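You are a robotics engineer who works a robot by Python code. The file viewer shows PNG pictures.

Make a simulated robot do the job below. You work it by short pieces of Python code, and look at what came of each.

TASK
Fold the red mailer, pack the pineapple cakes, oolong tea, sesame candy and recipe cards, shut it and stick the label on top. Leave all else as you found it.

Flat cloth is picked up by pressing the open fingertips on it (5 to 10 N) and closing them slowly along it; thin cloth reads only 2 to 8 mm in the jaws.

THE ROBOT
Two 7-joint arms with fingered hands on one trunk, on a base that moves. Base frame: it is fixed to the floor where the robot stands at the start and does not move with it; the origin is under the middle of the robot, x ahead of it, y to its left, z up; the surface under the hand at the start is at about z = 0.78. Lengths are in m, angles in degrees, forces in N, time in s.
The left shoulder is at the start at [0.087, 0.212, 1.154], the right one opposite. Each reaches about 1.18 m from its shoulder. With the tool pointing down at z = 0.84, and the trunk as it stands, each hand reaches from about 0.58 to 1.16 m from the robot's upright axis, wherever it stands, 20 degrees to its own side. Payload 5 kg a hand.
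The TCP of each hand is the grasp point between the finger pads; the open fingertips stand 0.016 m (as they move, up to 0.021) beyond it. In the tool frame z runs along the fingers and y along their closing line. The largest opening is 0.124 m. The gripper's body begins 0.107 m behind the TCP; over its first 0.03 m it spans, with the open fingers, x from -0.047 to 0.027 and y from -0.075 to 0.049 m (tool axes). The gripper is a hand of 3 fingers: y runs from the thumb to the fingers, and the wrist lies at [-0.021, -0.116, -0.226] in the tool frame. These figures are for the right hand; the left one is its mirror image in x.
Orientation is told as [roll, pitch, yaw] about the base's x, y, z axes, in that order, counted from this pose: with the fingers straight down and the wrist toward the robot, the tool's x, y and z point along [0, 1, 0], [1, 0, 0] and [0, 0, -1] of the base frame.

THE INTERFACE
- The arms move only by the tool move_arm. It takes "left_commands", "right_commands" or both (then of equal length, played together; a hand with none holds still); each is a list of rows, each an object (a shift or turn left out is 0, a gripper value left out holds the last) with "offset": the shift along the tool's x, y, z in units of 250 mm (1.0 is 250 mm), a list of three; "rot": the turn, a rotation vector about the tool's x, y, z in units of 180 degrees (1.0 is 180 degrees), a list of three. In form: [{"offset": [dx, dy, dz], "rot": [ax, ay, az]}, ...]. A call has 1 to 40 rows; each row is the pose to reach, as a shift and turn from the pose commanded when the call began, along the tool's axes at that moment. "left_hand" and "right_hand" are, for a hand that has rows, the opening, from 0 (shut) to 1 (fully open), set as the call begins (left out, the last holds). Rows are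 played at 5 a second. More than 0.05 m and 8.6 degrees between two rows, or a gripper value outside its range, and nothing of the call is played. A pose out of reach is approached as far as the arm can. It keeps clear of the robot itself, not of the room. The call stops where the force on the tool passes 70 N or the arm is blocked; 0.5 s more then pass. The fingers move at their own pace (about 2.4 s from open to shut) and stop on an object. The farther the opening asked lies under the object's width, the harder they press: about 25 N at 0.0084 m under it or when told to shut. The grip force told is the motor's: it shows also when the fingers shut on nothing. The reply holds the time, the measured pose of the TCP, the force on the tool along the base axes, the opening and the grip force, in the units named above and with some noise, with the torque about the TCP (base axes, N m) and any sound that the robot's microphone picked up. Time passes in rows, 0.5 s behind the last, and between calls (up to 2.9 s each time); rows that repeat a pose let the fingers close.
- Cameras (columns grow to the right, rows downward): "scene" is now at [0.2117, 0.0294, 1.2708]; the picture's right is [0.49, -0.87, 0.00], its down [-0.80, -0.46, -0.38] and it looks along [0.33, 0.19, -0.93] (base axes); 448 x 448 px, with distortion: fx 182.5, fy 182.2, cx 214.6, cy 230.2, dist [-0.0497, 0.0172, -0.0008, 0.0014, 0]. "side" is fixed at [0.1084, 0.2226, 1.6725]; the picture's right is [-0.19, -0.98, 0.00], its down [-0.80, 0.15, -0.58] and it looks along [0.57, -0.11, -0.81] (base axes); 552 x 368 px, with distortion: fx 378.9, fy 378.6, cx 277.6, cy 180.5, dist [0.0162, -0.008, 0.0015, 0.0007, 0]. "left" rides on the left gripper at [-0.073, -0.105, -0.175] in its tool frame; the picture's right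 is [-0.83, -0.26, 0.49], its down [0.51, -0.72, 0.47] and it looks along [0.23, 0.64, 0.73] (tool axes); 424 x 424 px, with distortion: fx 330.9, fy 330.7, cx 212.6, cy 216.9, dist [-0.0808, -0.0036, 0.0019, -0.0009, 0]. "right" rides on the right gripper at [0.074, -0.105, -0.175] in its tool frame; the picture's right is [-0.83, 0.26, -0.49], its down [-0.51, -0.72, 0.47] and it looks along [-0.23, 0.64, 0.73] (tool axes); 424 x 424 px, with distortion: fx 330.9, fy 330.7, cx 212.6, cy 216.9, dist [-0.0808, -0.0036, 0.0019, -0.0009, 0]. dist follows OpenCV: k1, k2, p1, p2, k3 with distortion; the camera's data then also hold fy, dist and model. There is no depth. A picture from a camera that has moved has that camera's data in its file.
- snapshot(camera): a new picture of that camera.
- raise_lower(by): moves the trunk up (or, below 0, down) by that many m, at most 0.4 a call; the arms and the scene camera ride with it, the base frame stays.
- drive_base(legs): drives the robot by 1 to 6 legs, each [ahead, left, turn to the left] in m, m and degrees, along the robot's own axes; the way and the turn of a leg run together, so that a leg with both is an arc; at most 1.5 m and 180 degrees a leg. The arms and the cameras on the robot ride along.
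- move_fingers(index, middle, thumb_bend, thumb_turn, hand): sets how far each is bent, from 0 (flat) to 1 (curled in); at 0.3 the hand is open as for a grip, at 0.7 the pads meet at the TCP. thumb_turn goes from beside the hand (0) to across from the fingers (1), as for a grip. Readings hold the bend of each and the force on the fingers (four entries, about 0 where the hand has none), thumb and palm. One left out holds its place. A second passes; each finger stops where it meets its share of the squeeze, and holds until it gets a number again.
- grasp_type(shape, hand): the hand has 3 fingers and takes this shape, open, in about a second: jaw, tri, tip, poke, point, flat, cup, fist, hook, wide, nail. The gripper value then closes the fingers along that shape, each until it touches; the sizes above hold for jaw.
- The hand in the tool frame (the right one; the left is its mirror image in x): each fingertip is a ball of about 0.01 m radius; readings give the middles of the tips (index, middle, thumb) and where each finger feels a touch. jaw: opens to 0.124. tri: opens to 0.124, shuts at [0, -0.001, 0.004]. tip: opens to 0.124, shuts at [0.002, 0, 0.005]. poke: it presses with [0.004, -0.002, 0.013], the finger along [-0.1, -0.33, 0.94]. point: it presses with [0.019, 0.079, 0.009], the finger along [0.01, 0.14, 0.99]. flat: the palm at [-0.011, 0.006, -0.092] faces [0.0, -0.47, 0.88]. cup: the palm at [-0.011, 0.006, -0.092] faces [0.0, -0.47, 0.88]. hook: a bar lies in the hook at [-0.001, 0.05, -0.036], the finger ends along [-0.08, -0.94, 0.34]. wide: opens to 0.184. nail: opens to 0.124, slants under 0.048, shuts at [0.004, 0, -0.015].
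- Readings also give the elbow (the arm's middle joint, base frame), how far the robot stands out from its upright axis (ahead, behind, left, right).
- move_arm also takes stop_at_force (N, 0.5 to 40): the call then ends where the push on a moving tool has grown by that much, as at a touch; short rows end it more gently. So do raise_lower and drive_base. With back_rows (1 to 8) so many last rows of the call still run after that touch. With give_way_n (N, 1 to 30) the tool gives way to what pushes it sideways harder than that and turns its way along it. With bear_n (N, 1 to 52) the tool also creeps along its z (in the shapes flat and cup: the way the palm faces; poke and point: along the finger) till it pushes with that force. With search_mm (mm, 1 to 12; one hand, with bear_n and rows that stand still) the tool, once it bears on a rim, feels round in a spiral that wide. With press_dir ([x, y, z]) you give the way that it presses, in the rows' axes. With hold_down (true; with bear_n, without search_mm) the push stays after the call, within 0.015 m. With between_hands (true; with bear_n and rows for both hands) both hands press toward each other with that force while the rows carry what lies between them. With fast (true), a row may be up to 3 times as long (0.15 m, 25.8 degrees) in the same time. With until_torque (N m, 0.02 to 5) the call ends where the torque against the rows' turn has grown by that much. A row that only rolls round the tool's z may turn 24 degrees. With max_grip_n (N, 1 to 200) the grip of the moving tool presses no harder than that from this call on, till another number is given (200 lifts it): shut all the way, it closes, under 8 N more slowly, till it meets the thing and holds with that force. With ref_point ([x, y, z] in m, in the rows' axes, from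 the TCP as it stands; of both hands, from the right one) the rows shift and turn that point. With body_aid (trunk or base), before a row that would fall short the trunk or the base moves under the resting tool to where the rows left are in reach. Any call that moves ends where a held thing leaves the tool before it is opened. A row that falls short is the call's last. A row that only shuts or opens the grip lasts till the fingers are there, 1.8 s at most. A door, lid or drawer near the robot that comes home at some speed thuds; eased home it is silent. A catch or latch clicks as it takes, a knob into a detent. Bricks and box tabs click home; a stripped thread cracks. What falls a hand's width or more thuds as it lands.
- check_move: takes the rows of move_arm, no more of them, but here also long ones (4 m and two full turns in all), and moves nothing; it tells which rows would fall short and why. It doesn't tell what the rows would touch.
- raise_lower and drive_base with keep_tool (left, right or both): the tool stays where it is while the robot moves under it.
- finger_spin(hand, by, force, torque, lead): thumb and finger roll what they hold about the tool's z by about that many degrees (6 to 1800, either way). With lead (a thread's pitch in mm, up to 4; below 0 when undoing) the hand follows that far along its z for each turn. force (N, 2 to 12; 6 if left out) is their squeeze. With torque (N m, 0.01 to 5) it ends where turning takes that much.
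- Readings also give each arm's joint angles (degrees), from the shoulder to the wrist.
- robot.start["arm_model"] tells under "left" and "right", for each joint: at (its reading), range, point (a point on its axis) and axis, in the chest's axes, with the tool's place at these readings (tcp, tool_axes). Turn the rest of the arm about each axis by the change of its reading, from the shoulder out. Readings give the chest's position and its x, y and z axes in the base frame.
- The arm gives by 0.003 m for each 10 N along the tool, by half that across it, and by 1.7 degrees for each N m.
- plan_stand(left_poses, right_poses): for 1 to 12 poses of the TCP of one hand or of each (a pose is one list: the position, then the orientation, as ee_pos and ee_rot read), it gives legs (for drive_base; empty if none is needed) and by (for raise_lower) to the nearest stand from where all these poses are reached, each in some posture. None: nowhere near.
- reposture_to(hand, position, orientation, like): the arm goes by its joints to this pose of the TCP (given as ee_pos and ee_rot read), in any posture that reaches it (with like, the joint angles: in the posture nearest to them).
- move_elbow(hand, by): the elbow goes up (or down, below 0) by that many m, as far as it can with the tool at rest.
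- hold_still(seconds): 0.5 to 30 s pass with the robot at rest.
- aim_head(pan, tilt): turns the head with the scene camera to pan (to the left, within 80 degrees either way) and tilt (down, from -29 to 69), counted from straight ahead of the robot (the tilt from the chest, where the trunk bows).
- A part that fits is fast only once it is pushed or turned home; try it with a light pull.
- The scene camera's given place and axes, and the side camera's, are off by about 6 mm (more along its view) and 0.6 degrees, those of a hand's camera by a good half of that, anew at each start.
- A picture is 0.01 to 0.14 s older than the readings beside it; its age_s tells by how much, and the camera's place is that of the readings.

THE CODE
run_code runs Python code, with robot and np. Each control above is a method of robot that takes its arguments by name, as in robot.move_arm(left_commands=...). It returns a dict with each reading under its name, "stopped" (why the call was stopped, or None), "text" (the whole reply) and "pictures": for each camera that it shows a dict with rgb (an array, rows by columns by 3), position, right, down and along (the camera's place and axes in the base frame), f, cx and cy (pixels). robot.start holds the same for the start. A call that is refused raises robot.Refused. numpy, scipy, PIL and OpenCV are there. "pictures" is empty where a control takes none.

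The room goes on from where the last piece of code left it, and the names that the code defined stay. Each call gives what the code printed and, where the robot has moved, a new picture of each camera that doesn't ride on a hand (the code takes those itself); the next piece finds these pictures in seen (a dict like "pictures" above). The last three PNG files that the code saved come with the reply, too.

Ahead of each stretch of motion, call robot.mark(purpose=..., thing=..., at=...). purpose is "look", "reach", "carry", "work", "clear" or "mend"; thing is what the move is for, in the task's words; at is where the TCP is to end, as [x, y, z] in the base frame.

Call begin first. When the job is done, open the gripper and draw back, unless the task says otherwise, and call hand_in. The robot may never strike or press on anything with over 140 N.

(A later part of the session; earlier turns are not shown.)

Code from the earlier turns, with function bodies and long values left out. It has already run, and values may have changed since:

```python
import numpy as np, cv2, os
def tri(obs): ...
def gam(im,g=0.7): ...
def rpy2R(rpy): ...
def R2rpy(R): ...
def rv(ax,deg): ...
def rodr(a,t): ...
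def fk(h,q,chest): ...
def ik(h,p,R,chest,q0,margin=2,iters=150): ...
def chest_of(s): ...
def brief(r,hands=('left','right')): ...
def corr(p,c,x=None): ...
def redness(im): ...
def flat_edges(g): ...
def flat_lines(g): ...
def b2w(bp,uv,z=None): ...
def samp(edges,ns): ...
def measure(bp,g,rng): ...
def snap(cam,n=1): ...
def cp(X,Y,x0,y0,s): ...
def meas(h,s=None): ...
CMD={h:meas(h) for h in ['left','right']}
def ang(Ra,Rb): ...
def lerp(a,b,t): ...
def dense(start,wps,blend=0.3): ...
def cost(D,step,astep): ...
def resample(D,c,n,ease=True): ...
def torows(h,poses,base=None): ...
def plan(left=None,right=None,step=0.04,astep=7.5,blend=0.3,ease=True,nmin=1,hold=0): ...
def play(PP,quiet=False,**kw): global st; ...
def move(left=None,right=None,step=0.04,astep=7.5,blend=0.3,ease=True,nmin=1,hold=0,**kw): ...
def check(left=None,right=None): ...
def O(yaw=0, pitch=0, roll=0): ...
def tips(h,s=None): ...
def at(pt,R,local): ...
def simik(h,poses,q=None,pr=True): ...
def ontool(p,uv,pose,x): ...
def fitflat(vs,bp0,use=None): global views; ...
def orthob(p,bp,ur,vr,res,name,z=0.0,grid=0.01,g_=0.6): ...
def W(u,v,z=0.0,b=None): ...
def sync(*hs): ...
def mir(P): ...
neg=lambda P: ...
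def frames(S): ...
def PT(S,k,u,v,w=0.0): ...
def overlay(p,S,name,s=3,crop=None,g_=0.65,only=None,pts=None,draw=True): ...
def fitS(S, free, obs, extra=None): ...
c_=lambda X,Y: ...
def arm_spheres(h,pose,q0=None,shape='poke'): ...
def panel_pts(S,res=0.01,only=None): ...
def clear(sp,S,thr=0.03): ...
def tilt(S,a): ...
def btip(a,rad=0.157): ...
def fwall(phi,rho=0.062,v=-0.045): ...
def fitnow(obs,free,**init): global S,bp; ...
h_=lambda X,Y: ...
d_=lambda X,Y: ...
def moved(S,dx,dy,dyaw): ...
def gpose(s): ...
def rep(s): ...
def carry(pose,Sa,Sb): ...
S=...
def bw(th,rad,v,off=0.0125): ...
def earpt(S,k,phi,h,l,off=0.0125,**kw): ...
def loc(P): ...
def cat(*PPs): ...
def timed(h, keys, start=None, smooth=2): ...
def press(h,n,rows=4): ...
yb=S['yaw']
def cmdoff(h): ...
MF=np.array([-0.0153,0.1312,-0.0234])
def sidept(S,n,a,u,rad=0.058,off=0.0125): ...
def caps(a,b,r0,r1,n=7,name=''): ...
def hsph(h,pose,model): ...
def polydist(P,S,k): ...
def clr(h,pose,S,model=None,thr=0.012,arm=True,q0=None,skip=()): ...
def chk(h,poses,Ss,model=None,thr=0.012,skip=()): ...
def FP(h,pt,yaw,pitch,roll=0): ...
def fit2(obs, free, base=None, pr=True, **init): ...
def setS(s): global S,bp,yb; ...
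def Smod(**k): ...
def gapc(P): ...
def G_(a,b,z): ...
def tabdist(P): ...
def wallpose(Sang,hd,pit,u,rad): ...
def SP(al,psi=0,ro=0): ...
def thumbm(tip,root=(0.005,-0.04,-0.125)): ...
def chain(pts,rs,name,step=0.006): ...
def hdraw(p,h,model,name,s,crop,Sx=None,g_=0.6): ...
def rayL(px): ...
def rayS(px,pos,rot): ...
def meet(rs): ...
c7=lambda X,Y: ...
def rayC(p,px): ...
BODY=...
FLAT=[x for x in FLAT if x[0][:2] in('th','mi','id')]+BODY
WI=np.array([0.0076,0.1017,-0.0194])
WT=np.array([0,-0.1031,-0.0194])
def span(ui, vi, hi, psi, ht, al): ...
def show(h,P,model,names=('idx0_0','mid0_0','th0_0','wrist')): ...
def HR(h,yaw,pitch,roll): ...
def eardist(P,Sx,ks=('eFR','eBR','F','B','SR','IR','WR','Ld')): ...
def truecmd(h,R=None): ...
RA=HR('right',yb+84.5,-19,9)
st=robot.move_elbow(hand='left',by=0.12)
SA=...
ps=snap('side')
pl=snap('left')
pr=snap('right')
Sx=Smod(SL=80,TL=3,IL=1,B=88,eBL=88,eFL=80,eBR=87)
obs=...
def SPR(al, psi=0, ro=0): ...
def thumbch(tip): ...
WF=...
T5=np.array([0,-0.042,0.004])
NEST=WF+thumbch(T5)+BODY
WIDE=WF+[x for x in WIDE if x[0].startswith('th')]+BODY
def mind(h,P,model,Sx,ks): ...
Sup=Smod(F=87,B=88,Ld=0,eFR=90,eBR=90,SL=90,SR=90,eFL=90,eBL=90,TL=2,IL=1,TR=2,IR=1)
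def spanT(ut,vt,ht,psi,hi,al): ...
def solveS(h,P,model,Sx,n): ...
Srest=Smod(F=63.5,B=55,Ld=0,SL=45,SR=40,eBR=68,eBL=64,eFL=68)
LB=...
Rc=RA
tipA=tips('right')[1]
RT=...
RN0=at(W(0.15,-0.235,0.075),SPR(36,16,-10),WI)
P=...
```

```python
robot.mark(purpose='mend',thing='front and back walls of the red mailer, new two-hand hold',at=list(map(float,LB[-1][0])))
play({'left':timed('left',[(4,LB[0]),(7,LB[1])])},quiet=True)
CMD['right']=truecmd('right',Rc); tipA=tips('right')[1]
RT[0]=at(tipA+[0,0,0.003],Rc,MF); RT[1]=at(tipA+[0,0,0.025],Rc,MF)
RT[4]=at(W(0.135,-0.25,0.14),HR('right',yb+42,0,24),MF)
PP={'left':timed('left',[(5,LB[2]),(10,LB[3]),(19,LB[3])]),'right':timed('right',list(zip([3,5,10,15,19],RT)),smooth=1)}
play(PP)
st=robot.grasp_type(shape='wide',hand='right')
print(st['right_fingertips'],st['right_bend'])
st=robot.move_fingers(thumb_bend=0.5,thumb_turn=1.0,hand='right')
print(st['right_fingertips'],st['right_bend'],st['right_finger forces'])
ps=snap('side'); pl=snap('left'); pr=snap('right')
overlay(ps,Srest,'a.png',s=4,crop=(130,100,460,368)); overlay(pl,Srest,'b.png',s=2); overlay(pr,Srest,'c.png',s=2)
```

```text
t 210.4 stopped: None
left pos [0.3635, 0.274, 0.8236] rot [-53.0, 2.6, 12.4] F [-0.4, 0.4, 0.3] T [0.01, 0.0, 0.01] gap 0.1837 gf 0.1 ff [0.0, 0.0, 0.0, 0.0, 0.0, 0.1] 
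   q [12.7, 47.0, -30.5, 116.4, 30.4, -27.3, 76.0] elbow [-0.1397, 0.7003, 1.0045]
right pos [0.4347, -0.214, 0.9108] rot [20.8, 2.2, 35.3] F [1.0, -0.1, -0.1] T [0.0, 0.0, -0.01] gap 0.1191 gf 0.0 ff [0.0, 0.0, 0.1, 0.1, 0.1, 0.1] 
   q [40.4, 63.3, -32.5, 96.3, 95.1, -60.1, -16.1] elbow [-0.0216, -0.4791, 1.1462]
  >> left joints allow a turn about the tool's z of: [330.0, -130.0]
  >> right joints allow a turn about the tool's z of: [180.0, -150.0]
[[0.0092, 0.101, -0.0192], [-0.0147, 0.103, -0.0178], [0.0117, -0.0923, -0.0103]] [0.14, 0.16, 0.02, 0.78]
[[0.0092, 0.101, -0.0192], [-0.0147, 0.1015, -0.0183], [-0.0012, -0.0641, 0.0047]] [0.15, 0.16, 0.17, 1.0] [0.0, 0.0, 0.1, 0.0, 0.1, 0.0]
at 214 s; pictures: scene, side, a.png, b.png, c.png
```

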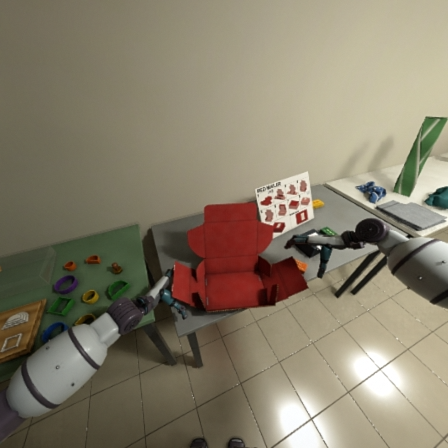

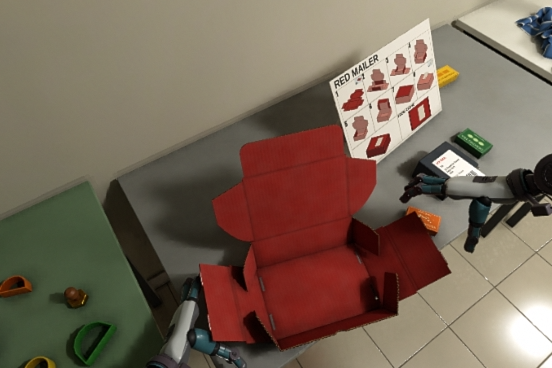

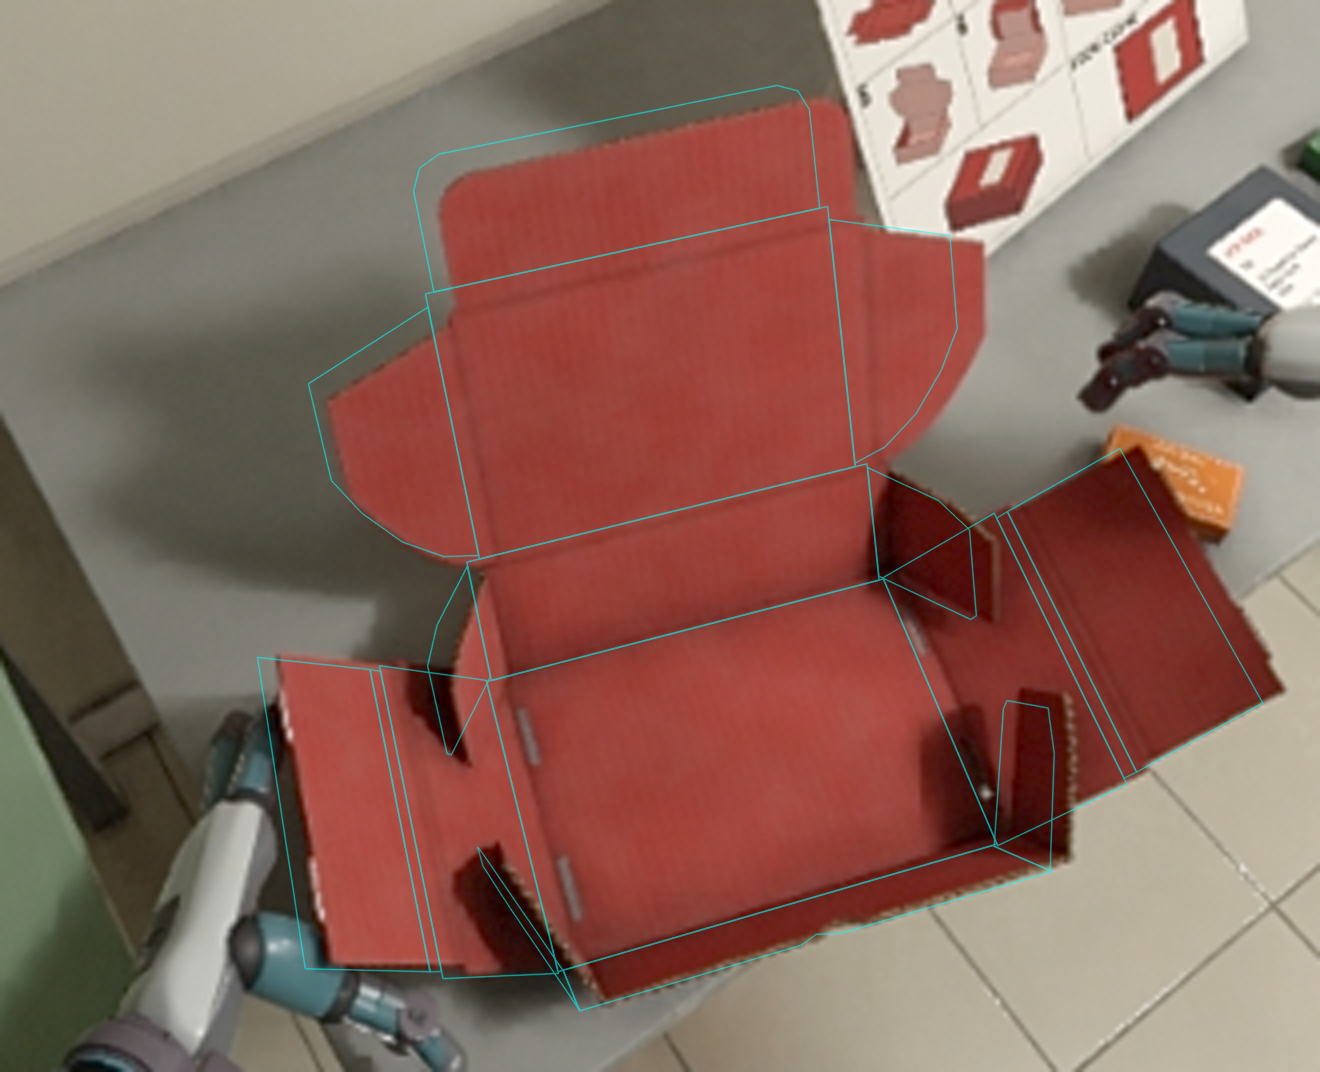

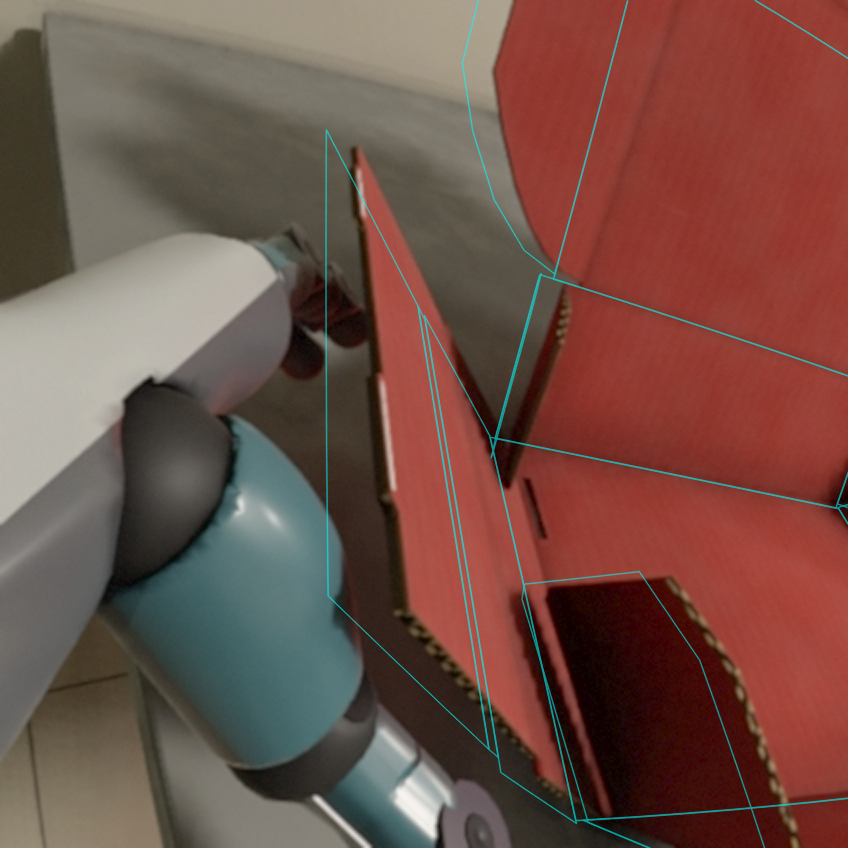

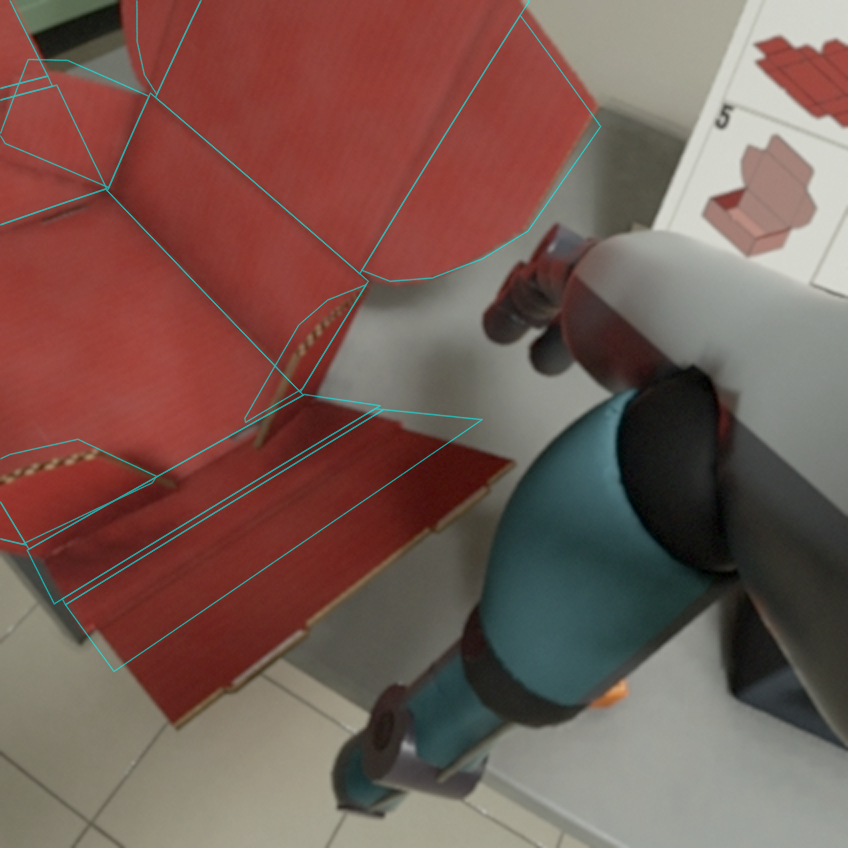

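```python
obs=[(ps,d_(1071,860),'F',-0.1696,-0.1273),(ps,d_(329,403),'WL',0.305,0.1935),(ps,d_(984,243),'WR',0.305,-0.1935),(ps,d_(529,736),'base',0.0465,0.1235),(ps,d_(569,888),'base',-0.0465,0.1235),(ps,d_(606,1002),'F',-0.1696,0.1273),(ps,d_(1284,691),'IR',-0.081,-0.3015),(ps,d_(1140,447),'IR',0.081,-0.3015),(ps,d_(887,470),'B',0.1696,-0.1273),(ps,d_(278,655),'IL',0.081,0.3015),(ps,d_(329,966),'IL',-0.081,0.3015),(ps,d_(467,974),'SL',-0.0875,0.2145),(pr,h_(513,463),'IR',0.081,-0.3015),(pr,h_(178,726),'IR',-0.081,-0.3015),(pl,h_(357,148),'IL',0.081,0.3015),(pl,h_(402,610),'IL',-0.081,0.3015),(pl,h_(536,508),'base',0.0465,0.1235),(ps,d_(470,765),'eBL',0.092,0.207),(ps,d_(996,620),'eBR',0.092,-0.207)]
setS(fit2(obs,['x','y','yaw','F','B','Ld','SR','SL','eBR','eBL'],base=Srest,TR=1,IR=0,TL=1,IL=0))
overlay(ps,S,'a.png',s=4,crop=(130,100,460,368))
def slideto(h,P,model,Sx,ks,d,names=None,lo=-0.03,hi=0.06,gap=0.0):
    # shift pose P along world direction d until it first touches panels ks
    for t in np.arange(lo,hi,0.0005):
        Q=(P[0]+d*t,P[1]); sp=[x for x in hsph(h,Q,model) if names is None or x[0].startswith(names)]
        m=min((polydist(c,Sx,k)-r,n,k) for n,c,r in sp for k in ks)
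        if m[0]<=gap: return Q,round(float(t),4),m[1:]
    return None
U=np.array([np.cos(np.radians(yb)),np.sin(np.radians(yb)),0]); V=np.array([-U[1],U[0],0])
for Fa in (63.5,72,80,86,89):
    Sx=Smod(F=Fa,eFL=88,SL=70)
    for vt in (0.130,0.124):
        r=slideto('left',spanT(-0.12,vt,0.056,8,0.052,36),WIDE,Sx,('F','eFL'),U,'th')
        print(Fa,vt,round(-0.12+r[1],4),r[2],'SL',solveS('left',r[0],WIDE,Smod(F=Fa),'L'))
for Ba in (59,70,80,86,89):
    Sx=Smod(B=Ba,Ld=0,eBR=88,SR=88)
    P=at(W(-0.02,-0.1427,0.052),SPR(28,22,-10),T5)
    r=slideto('right',P,NEST,Sx,('B','eBR','Ld'),-U,('idx','mid'),lo=-0.05)
    print(Ba,round(-0.02-r[1],4),r[2],show('right',r[0],NEST,('idx0_0','mid0_0','idx2_0')),mind('right',r[0],NEST,Sx,('WR','SR')))
```

```text
{'x': 0.4044, 'y': 0.0707, 'yaw': 4.8778, 'F': 63.044, 'B': 64.9611, 'Ld': -3.3775, 'SR': 35.766, 'SL': 45.1206, 'eBR': 63.3141, 'eBL': 63.4922} res [0.1, -0.3, -0.2, 0.4, -0.3, -0.1, 0.0, -0.4, 0.5, 0.1, -0.5, 0.4, 0.5, 0.2, 0.0, -0.8, 0.3, -1.1, -0.6, -0.1, 0.2, -0.5, -0.2, -0.5, 2.1, -0.6, -1.1, 1.1, -1.0, -3.2, 0.2, 0.4, 0.2, -1.0, -0.0, 0.5, -0.1, -0.1]
63.5 0.13 -0.1305 ('th0_1', 'eFL') SL 77.0
63.5 0.124 -0.1405 ('th0_3', 'eFL') SL 83.0
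72 0.13 -0.1195 ('th0_1', 'eFL') SL 80.0
72 0.124 -0.129 ('th0_3', 'eFL') SL 83.0
80 0.13 -0.1105 ('th0_1', 'eFL') SL 87.0
80 0.124 -0.1195 ('th0_3', 'eFL') SL 85.0
86 0.13 -0.1045 ('th0_1', 'eFL') SL 91.0
86 0.124 -0.1125 ('th0_3', 'eFL') SL 90.0
89 0.13 -0.1015 ('th0_1', 'eFL') SL 93.0
89 0.124 -0.109 ('th0_3', 'eFL') SL 93.0
59 -0.007 ('idx1_3', 'B') {'mid0_0': [0.133, -0.115, 0.024], 'idx0_0': [0.133, -0.104, 0.044], 'idx2_0': [0.139, -0.14, 0.071]} {'WR': (-0.0078, 'idx2_1'), 'SR': (-0.0006, 'th0_0')}
70 -0.0235 ('idx1_3', 'eBR') {'mid0_0': [0.116, -0.115, 0.024], 'idx0_0': [0.117, -0.104, 0.044], 'idx2_0': [0.122, -0.14, 0.071]} {'WR': (-0.0012, 'idx2_1'), 'SR': (-0.0006, 'th0_0')}
80 -0.035 ('idx0_0', 'B') {'mid0_0': [0.105, -0.115, 0.024], 'idx0_0': [0.105, -0.104, 0.044], 'idx2_0': [0.111, -0.14, 0.071]} {'WR': (0.0017, 'idx2_2'), 'SR': (-0.0006, 'th0_0')}
86 -0.0395 ('idx0_0', 'B') {'mid0_0': [0.1, -0.115, 0.024], 'idx0_0': [0.101, -0.104, 0.044], 'idx2_0': [0.106, -0.14, 0.071]} {'WR': (0.0029, 'idx2_3'), 'SR': (-0.0006, 'th0_0')}
89 -0.042 ('mid0_0', 'B') {'mid0_0': [0.098, -0.115, 0.024], 'idx0_0': [0.098, -0.104, 0.044], 'idx2_0': [0.104, -0.14, 0.071]} {'WR': (0.0032, 'idx2_4'), 'SR': (-0.0006, 'th0_0')}
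at 214 s; pictures: a.png
```

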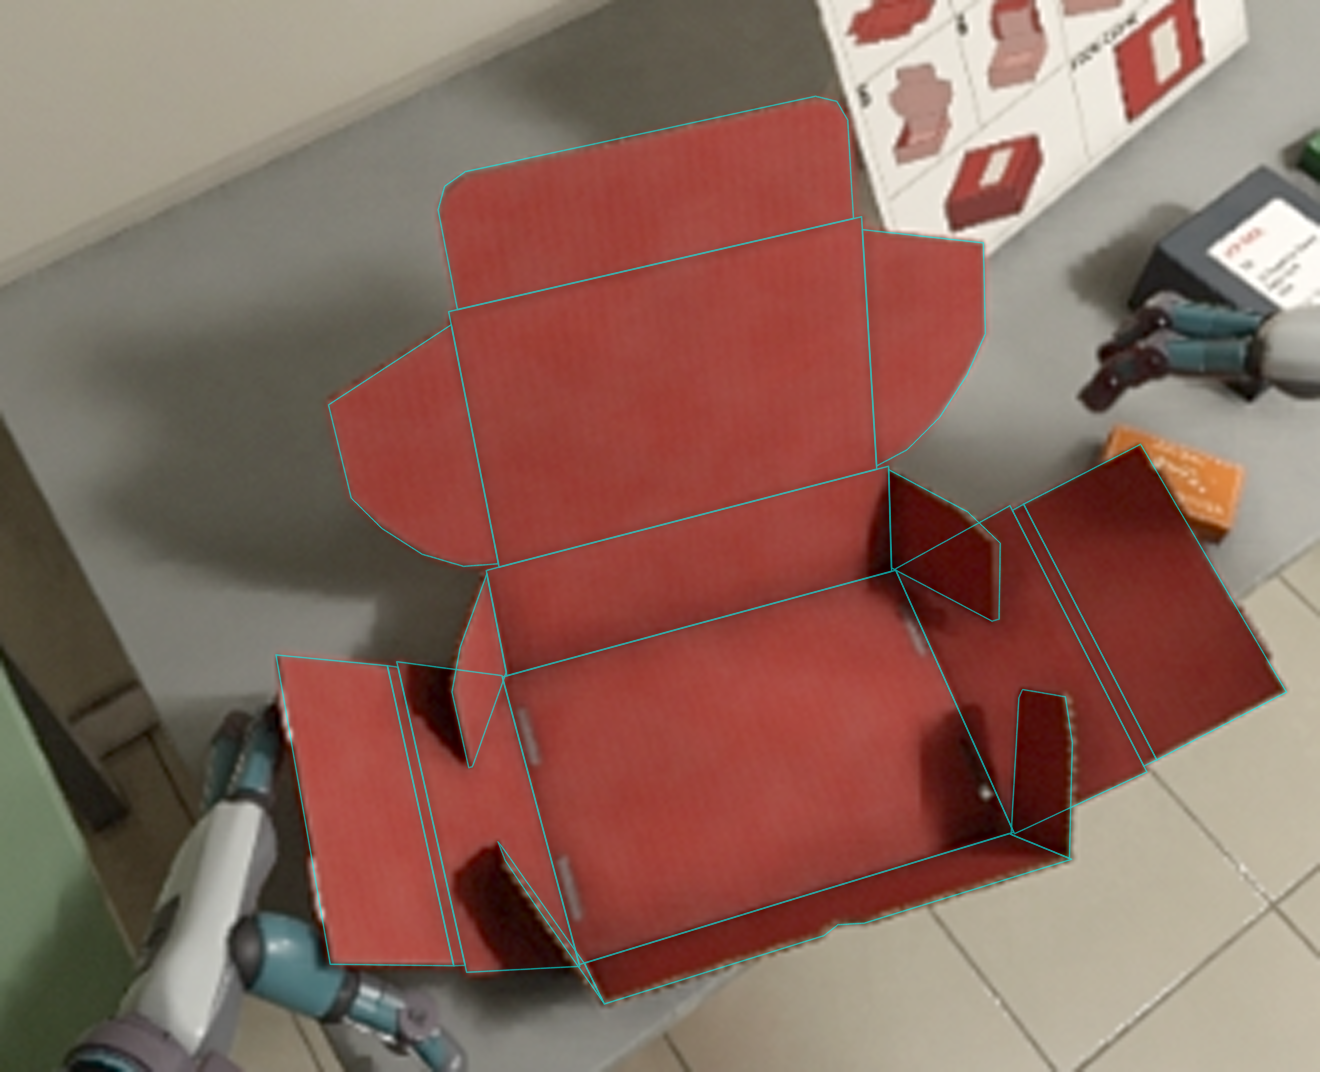

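```python
for psi in (24,27,30):
  for Ba in (65,87):
    Sx=Smod(B=Ba,Ld=-2,eBR=88,SR=88)
    P=at(W(-0.02,-0.1445,0.05),SPR(25,psi,-10),T5)
    r=slideto('right',P,NEST,Sx,('B','eBR','Ld'),-U,('idx','mid'),lo=-0.05)
    prox=[x for x in NEST if x[0].startswith('idx2')]
    print(psi,Ba,round(-0.02-r[1],4),r[2],show('right',r[0],NEST,('idx0_0','mid0_0','wrist')),mind('right',r[0],prox,Sx,('B','WR','SR')))
RN=[at(W(0.03,-0.31,0.095),SPR(40,16,-10),T5),at(W(0.02,-0.265,0.058),SPR(30,22,-10),T5),at(W(0.008,-0.20,0.052),SPR(26,27,-10),T5),at(W(-0.002,-0.1465,0.052),SPR(25,28,-10),T5)]
for P in RN: print(show('right',P,NEST,('idx0_0','mid0_0','th0_0','wrist')),solveS('right',P,NEST,S,'R'))
chk('right',[lerp(CMD['right'],RN[0],0.5)]+RN,S,NEST,thr=0.025,skip=('SR','TR'))
```

```text
24 65 -0.018 ('idx1_3', 'eBR') {'mid0_0': [0.12, -0.112, 0.021], 'idx0_0': [0.121, -0.102, 0.042], 'wrist': [0.016, -0.367, 0.14]} {'B': (0.0013, 'idx2_0'), 'WR': (0.0002, 'idx2_1'), 'SR': (0.0206, 'idx2_4')}
24 87 -0.0395 ('idx0_0', 'B') {'mid0_0': [0.099, -0.112, 0.021], 'idx0_0': [0.1, -0.102, 0.042], 'wrist': [-0.005, -0.367, 0.14]} {'B': (0.0065, 'idx2_0'), 'WR': (0.007, 'idx2_3'), 'SR': (0.0049, 'idx2_1')}
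27 65 -0.0115 ('idx2_1', 'B') {'mid0_0': [0.125, -0.105, 0.021], 'idx0_0': [0.125, -0.095, 0.042], 'wrist': [0.034, -0.365, 0.14]} {'B': (-0.0001, 'idx2_1'), 'WR': (-0.0041, 'idx2_3'), 'SR': (0.0216, 'idx2_5')}
27 87 -0.037 ('idx0_0', 'B') {'mid0_0': [0.1, -0.105, 0.021], 'idx0_0': [0.1, -0.095, 0.042], 'wrist': [0.009, -0.365, 0.14]} {'B': (0.0033, 'idx2_1'), 'WR': (0.0032, 'idx2_4'), 'SR': (0.0021, 'idx2_2')}
30 65 -0.0045 ('idx2_2', 'B') {'mid0_0': [0.13, -0.097, 0.021], 'idx0_0': [0.13, -0.088, 0.042], 'wrist': [0.053, -0.362, 0.14]} {'B': (-0.0002, 'idx2_2'), 'WR': (-0.0078, 'idx2_4'), 'SR': (0.0237, 'idx2_6')}
30 87 -0.0345 ('idx0_0', 'B') {'mid0_0': [0.1, -0.097, 0.021], 'idx0_0': [0.1, -0.088, 0.042], 'wrist': [0.023, -0.362, 0.14]} {'B': (0.0005, 'idx2_2'), 'WR': (-0.0004, 'idx2_5'), 'SR': (-0.0003, 'idx2_4')}
{'mid0_0': [0.173, -0.297, 0.073], 'idx0_0': [0.173, -0.283, 0.091], 'th0_0': [0.03, -0.31, 0.095], 'wrist': [0.034, -0.506, 0.238]} 35.0
{'mid0_0': [0.16, -0.237, 0.031], 'idx0_0': [0.16, -0.226, 0.051], 'th0_0': [0.02, -0.265, 0.058], 'wrist': [0.047, -0.48, 0.166]} 35.0
{'mid0_0': [0.145, -0.16, 0.023], 'idx0_0': [0.145, -0.15, 0.044], 'th0_0': [0.008, -0.2, 0.052], 'wrist': [0.054, -0.419, 0.146]} 45.0
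{'mid0_0': [0.134, -0.104, 0.023], 'idx0_0': [0.134, -0.095, 0.044], 'th0_0': [-0.002, -0.146, 0.052], 'wrist': [0.048, -0.366, 0.142]} 85.0
0 [ 0.467 -0.219  0.892] [ 43  57 -32  83 103 -65 -13]  {}
1 [ 0.501 -0.224  0.873] [ 46  51 -32  69 110 -70 -10]  {}
2 [ 0.486 -0.176  0.835] [ 46  44 -33  62 115 -75 -15]  {'grey': ('mid0_0', 0.0235), 'IR': ('th1_1', 0.0179), 'candy': ('palm', 0.0242)}
3 [ 0.467 -0.109  0.829] [ 45  41 -34  65 115 -75 -13]  {'grey': ('mid0_0', 0.0157), 'IR': ('th2_4', -0.0182)}
4 [ 0.452 -0.056  0.829] [ 43  40 -35  71 114 -72  -9]  {'B': ('idx2_2', 0.0056), 'grey': ('mid0_0', 0.0152), 'WR': ('idx2_4', -0.0059), 'IR': ('b1', -0.0262), 'Ld': ('idx2_1', 0.0102), 'eBR': ('idx2_2', 0.0064), 'eFR': ('th0_0', 0.0136)}
at 214 s; pictures: none, as the robot has not moved
```

```python
RN=[at(W(0.03,-0.315,0.09),SPR(38,17,-10),T5),at(W(0.018,-0.265,0.054),SPR(29,22,-10),T5),at(W(0.006,-0.20,0.052),SPR(26,26,-10),T5),at(W(-0.004,-0.149,0.053),SPR(25,27,-10),T5)]
LN=[spanT(-0.134,0.20,0.057,8,0.052,37),spanT(-0.137,0.16,0.058,8,0.053,36),spanT(-0.136,0.130,0.058,8,0.053,36)]
chk('left',LN,S,WIDE,thr=0.015,skip=('SL','TL','IL'))
robot.mark(purpose='work',thing='front and back walls of the red mailer',at=list(map(float,RN[-1][0])))
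play({'right':timed('right',list(zip([5,9,14,19],RN))),'left':timed('left',[(9,LN[0]),(14,LN[1]),(19,LN[2])])})
print(st['right_fingertips'],st['right_bend'],st['right_touch'],st['left_touch'])
ps=snap('side'); pl=snap('left'); pr=snap('right')
Sx=Smod(SL=77,SR=84,TR=3,IR=2,eFR=84,eBR=84,eFL=77,eBL=77)
overlay(ps,Sx,'a.png',s=4,crop=(130,100,460,368)); overlay(pl,Sx,'b.png',s=2); overlay(pr,Sx,'c.png',s=2)
```

```text
0 [0.357 0.266 0.822] [ 11  46 -30 117  29 -29  77]  {}
1 [0.358 0.226 0.824] [ 12  41 -31 118  25 -31  77]  {}
2 [0.361 0.196 0.824] [ 13  37 -31 117  22 -34  77]  {'eBL': ('idx0_0', -0.005), 'F': ('th0_2', 0.0015), 'eFL': ('th0_2', 0.0015)}
t 217.9 stopped: None
right pos [0.4507, -0.0582, 0.8305] rot [64.9, 10.6, 32.2] F [0.7, -1.3, -0.3] T [0.11, 0.08, -0.03] gap 0.1568 gf 0.6 ff [1.1, 0.0, 0.0, 0.0, 1.0, 0.0] 
   q [42.3, 40.8, -34.8, 71.3, 114.0, -71.1, -8.4] elbow [0.0498, -0.3576, 1.0228]
left pos [0.3635, 0.1984, 0.8247] rot [-53.9, 2.8, 13.4] F [-0.3, 2.8, -0.2] T [-0.08, -0.01, 0.05] gap 0.1837 gf 0.0 ff [1.4, 0.0, 0.0, 0.0, 0.9, 0.1] 
   q [12.4, 36.0, -30.7, 117.4, 21.9, -34.4, 76.7] elbow [-0.144, 0.6274, 0.9462]
  >> left joints allow a turn about the tool's z of: [320.0, -130.0]
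  >> right joints allow a turn about the tool's z of: [150.0, -70.0]
[[0.0083, 0.1005, -0.0186], [-0.0147, 0.1015, -0.0183], [-0.0017, -0.0692, 0.002]] [0.15, 0.16, 0.14, 1.0] [[0.0247, 0.0737, -0.0734], None, [0.0048, -0.0661, 0.0067]] [[-0.0156, 0.0997, -0.0155], None, [-0.0062, -0.0917, -0.0185]]
at 218 s; pictures: scene, side, a.png, b.png, c.png
```

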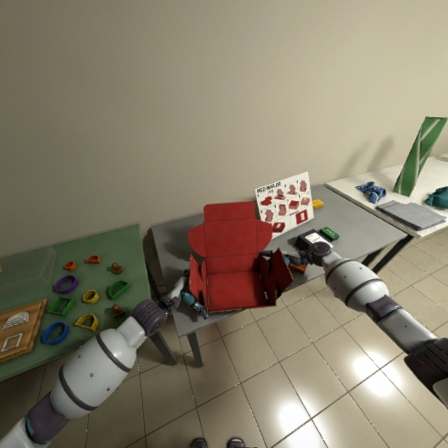

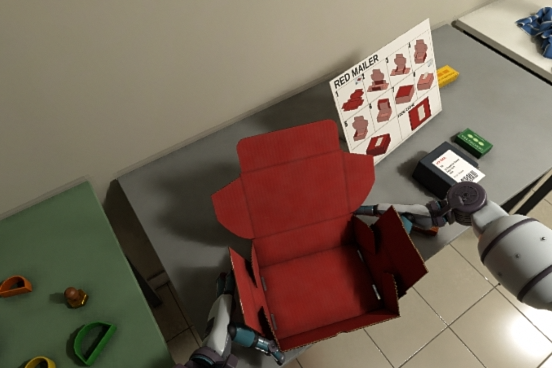

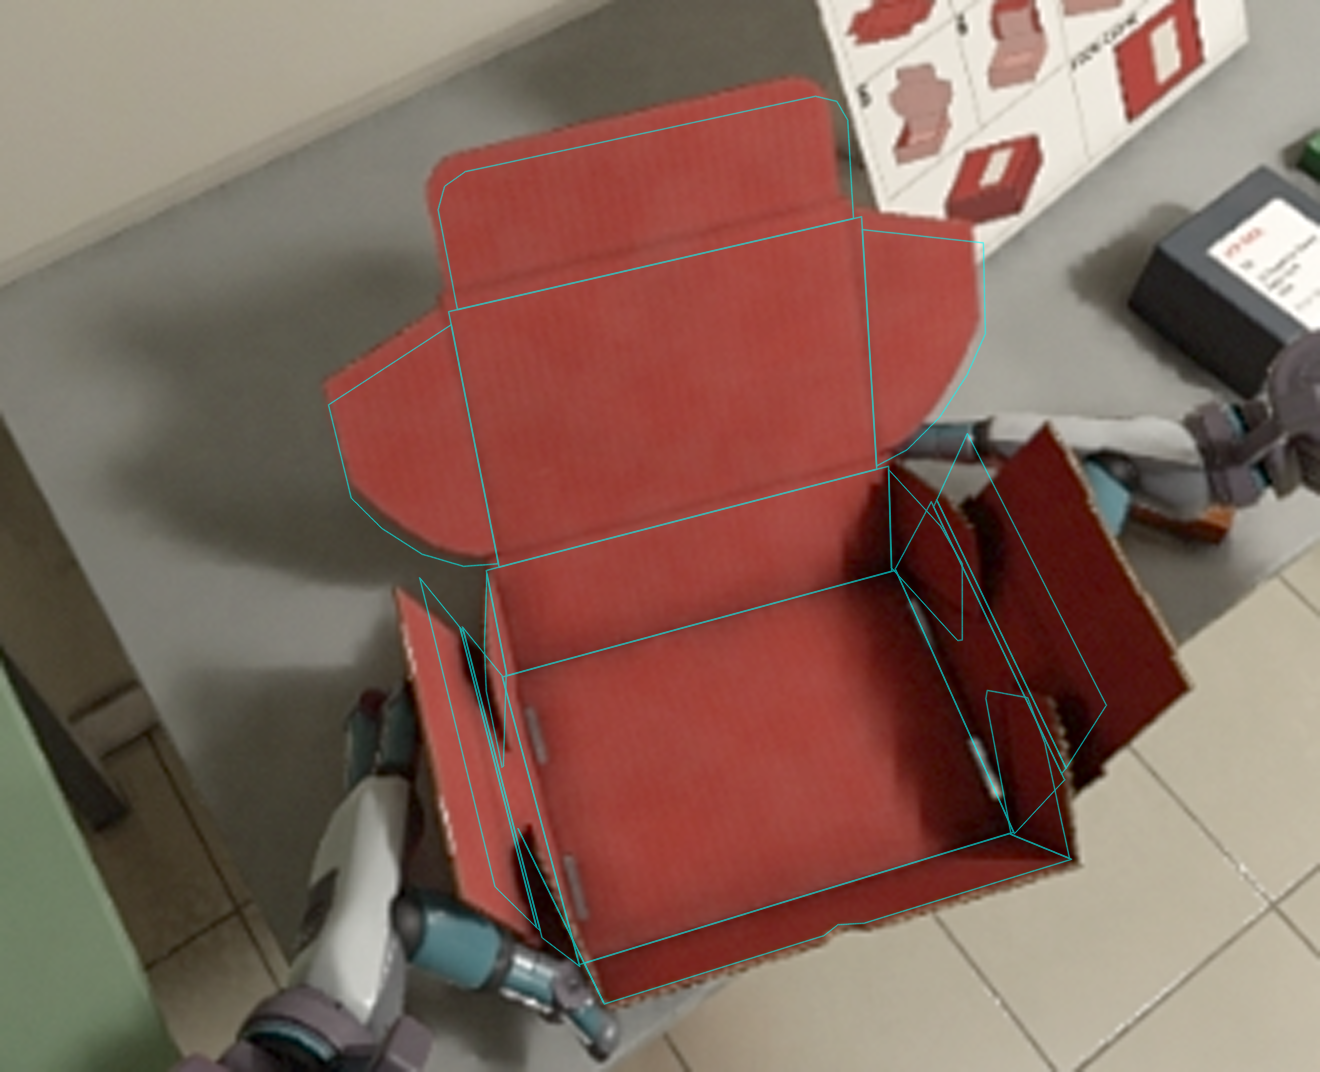

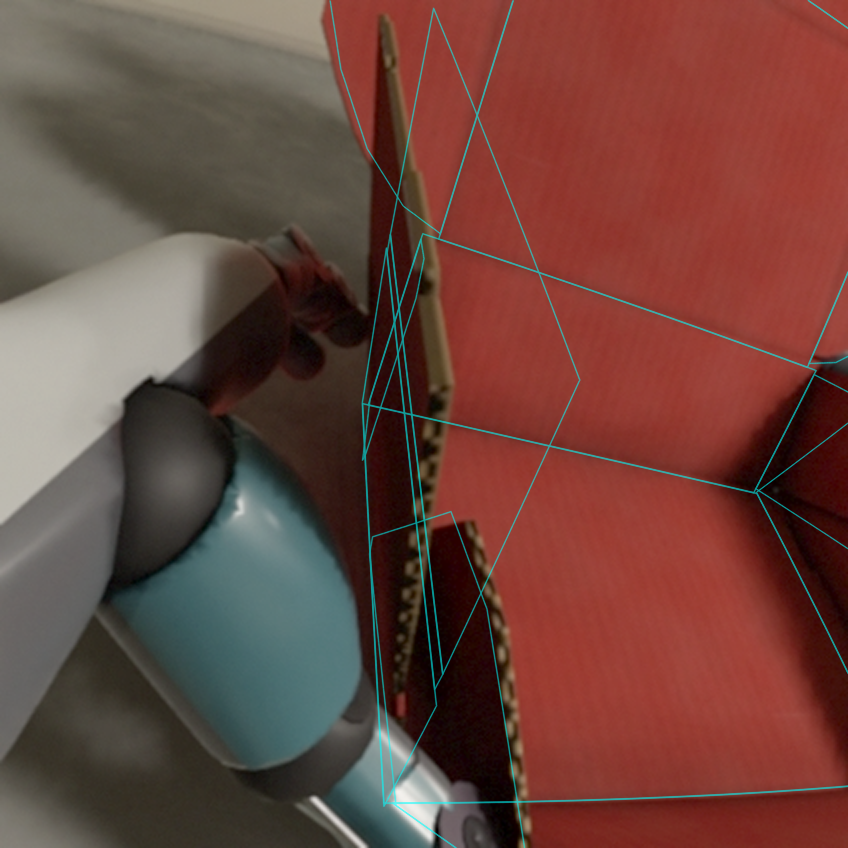

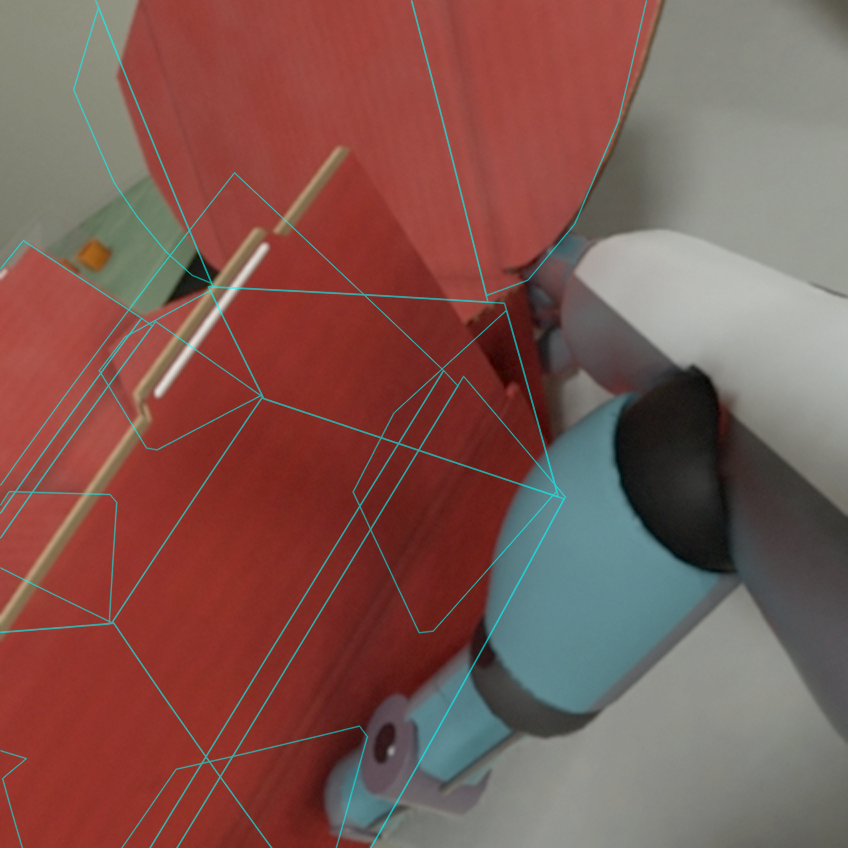

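```python
obs=[(ps,d_(1079,864),'F',-0.1696,-0.1273),(ps,d_(323,387),'WL',0.305,0.1935),(ps,d_(972,225),'WR',0.305,-0.1935),(ps,d_(538,734),'base',0.0465,0.1235),(ps,d_(576,887),'base',-0.0465,0.1235),(ps,d_(986,768),'base',-0.0465,-0.1235),(ps,d_(610,1006),'F',-0.1696,0.1273),(ps,d_(1191,688),'IR',-0.081,-0.3015),(ps,d_(1049,423),'IR',0.081,-0.3015),(ps,d_(890,455),'B',0.1696,-0.1273),(ps,d_(396,589),'IL',0.081,0.3015),(ps,d_(461,898),'IL',-0.081,0.3015),(ps,d_(1106,773),'SR',-0.0875,-0.2145),(pr,h_(345,150),'IR',0.081,-0.3015),(pr,h_(516,382),'SR',0.0875,-0.2145),(pr,h_(524,280),'B',0.1696,-0.1273),(pl,h_(385,17),'IL',0.081,0.3015),(pl,h_(440,388),'IL',-0.081,0.3015),(pl,h_(400,697),'SL',-0.0875,0.2145),(pl,h_(818,362),'B',0.1696,-0.1273)]
S4=fit2(obs,['x','y','z','yaw','pit','rol','F','B','Ld','SR','IR','SL','IL'],base=Sx,SR=68,SL=70)
overlay(ps,S4,'a.png',s=4,crop=(130,100,460,368)); overlay(pl,S4,'b.png',s=2); overlay(pr,S4,'c.png',s=2)
print([np.round(np.ravel(PT(S4,'base',u,v)),3).tolist() for u in(-0.0866,0.0866) for v in(-0.13,0.13)])
```

```text
{'x': 0.4058, 'y': 0.0649, 'z': 0.7843, 'yaw': 4.0516, 'pit': -0.2534, 'rol': -2.2184, 'F': 60.5289, 'B': 57.6846, 'Ld': -0.6397, 'SR': 69.5694, 'IR': -0.8407, 'SL': 72.1064, 'IL': 1.0737} res [0.1, -0.0, 1.2, -0.1, 0.5, -0.7, 0.2, -1.3, 0.7, -1.2, -0.5, -0.9, -0.8, 0.1, -0.3, -0.5, -0.6, -1.6, 0.3, -1.0, 0.4, -0.9, 0.8, -0.9, -0.3, -0.9, 0.1, 0.0, -0.3, 1.6, -0.4, 0.0, 0.1, -0.0, -0.2, -0.2, 0.1, 2.4, -0.3, -0.8]
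[[0.329, -0.071, 0.789], [0.31, 0.188, 0.779], [0.501, -0.059, 0.79], [0.483, 0.201, 0.78]]
at 218 s; pictures: a.png, b.png, c.png
```

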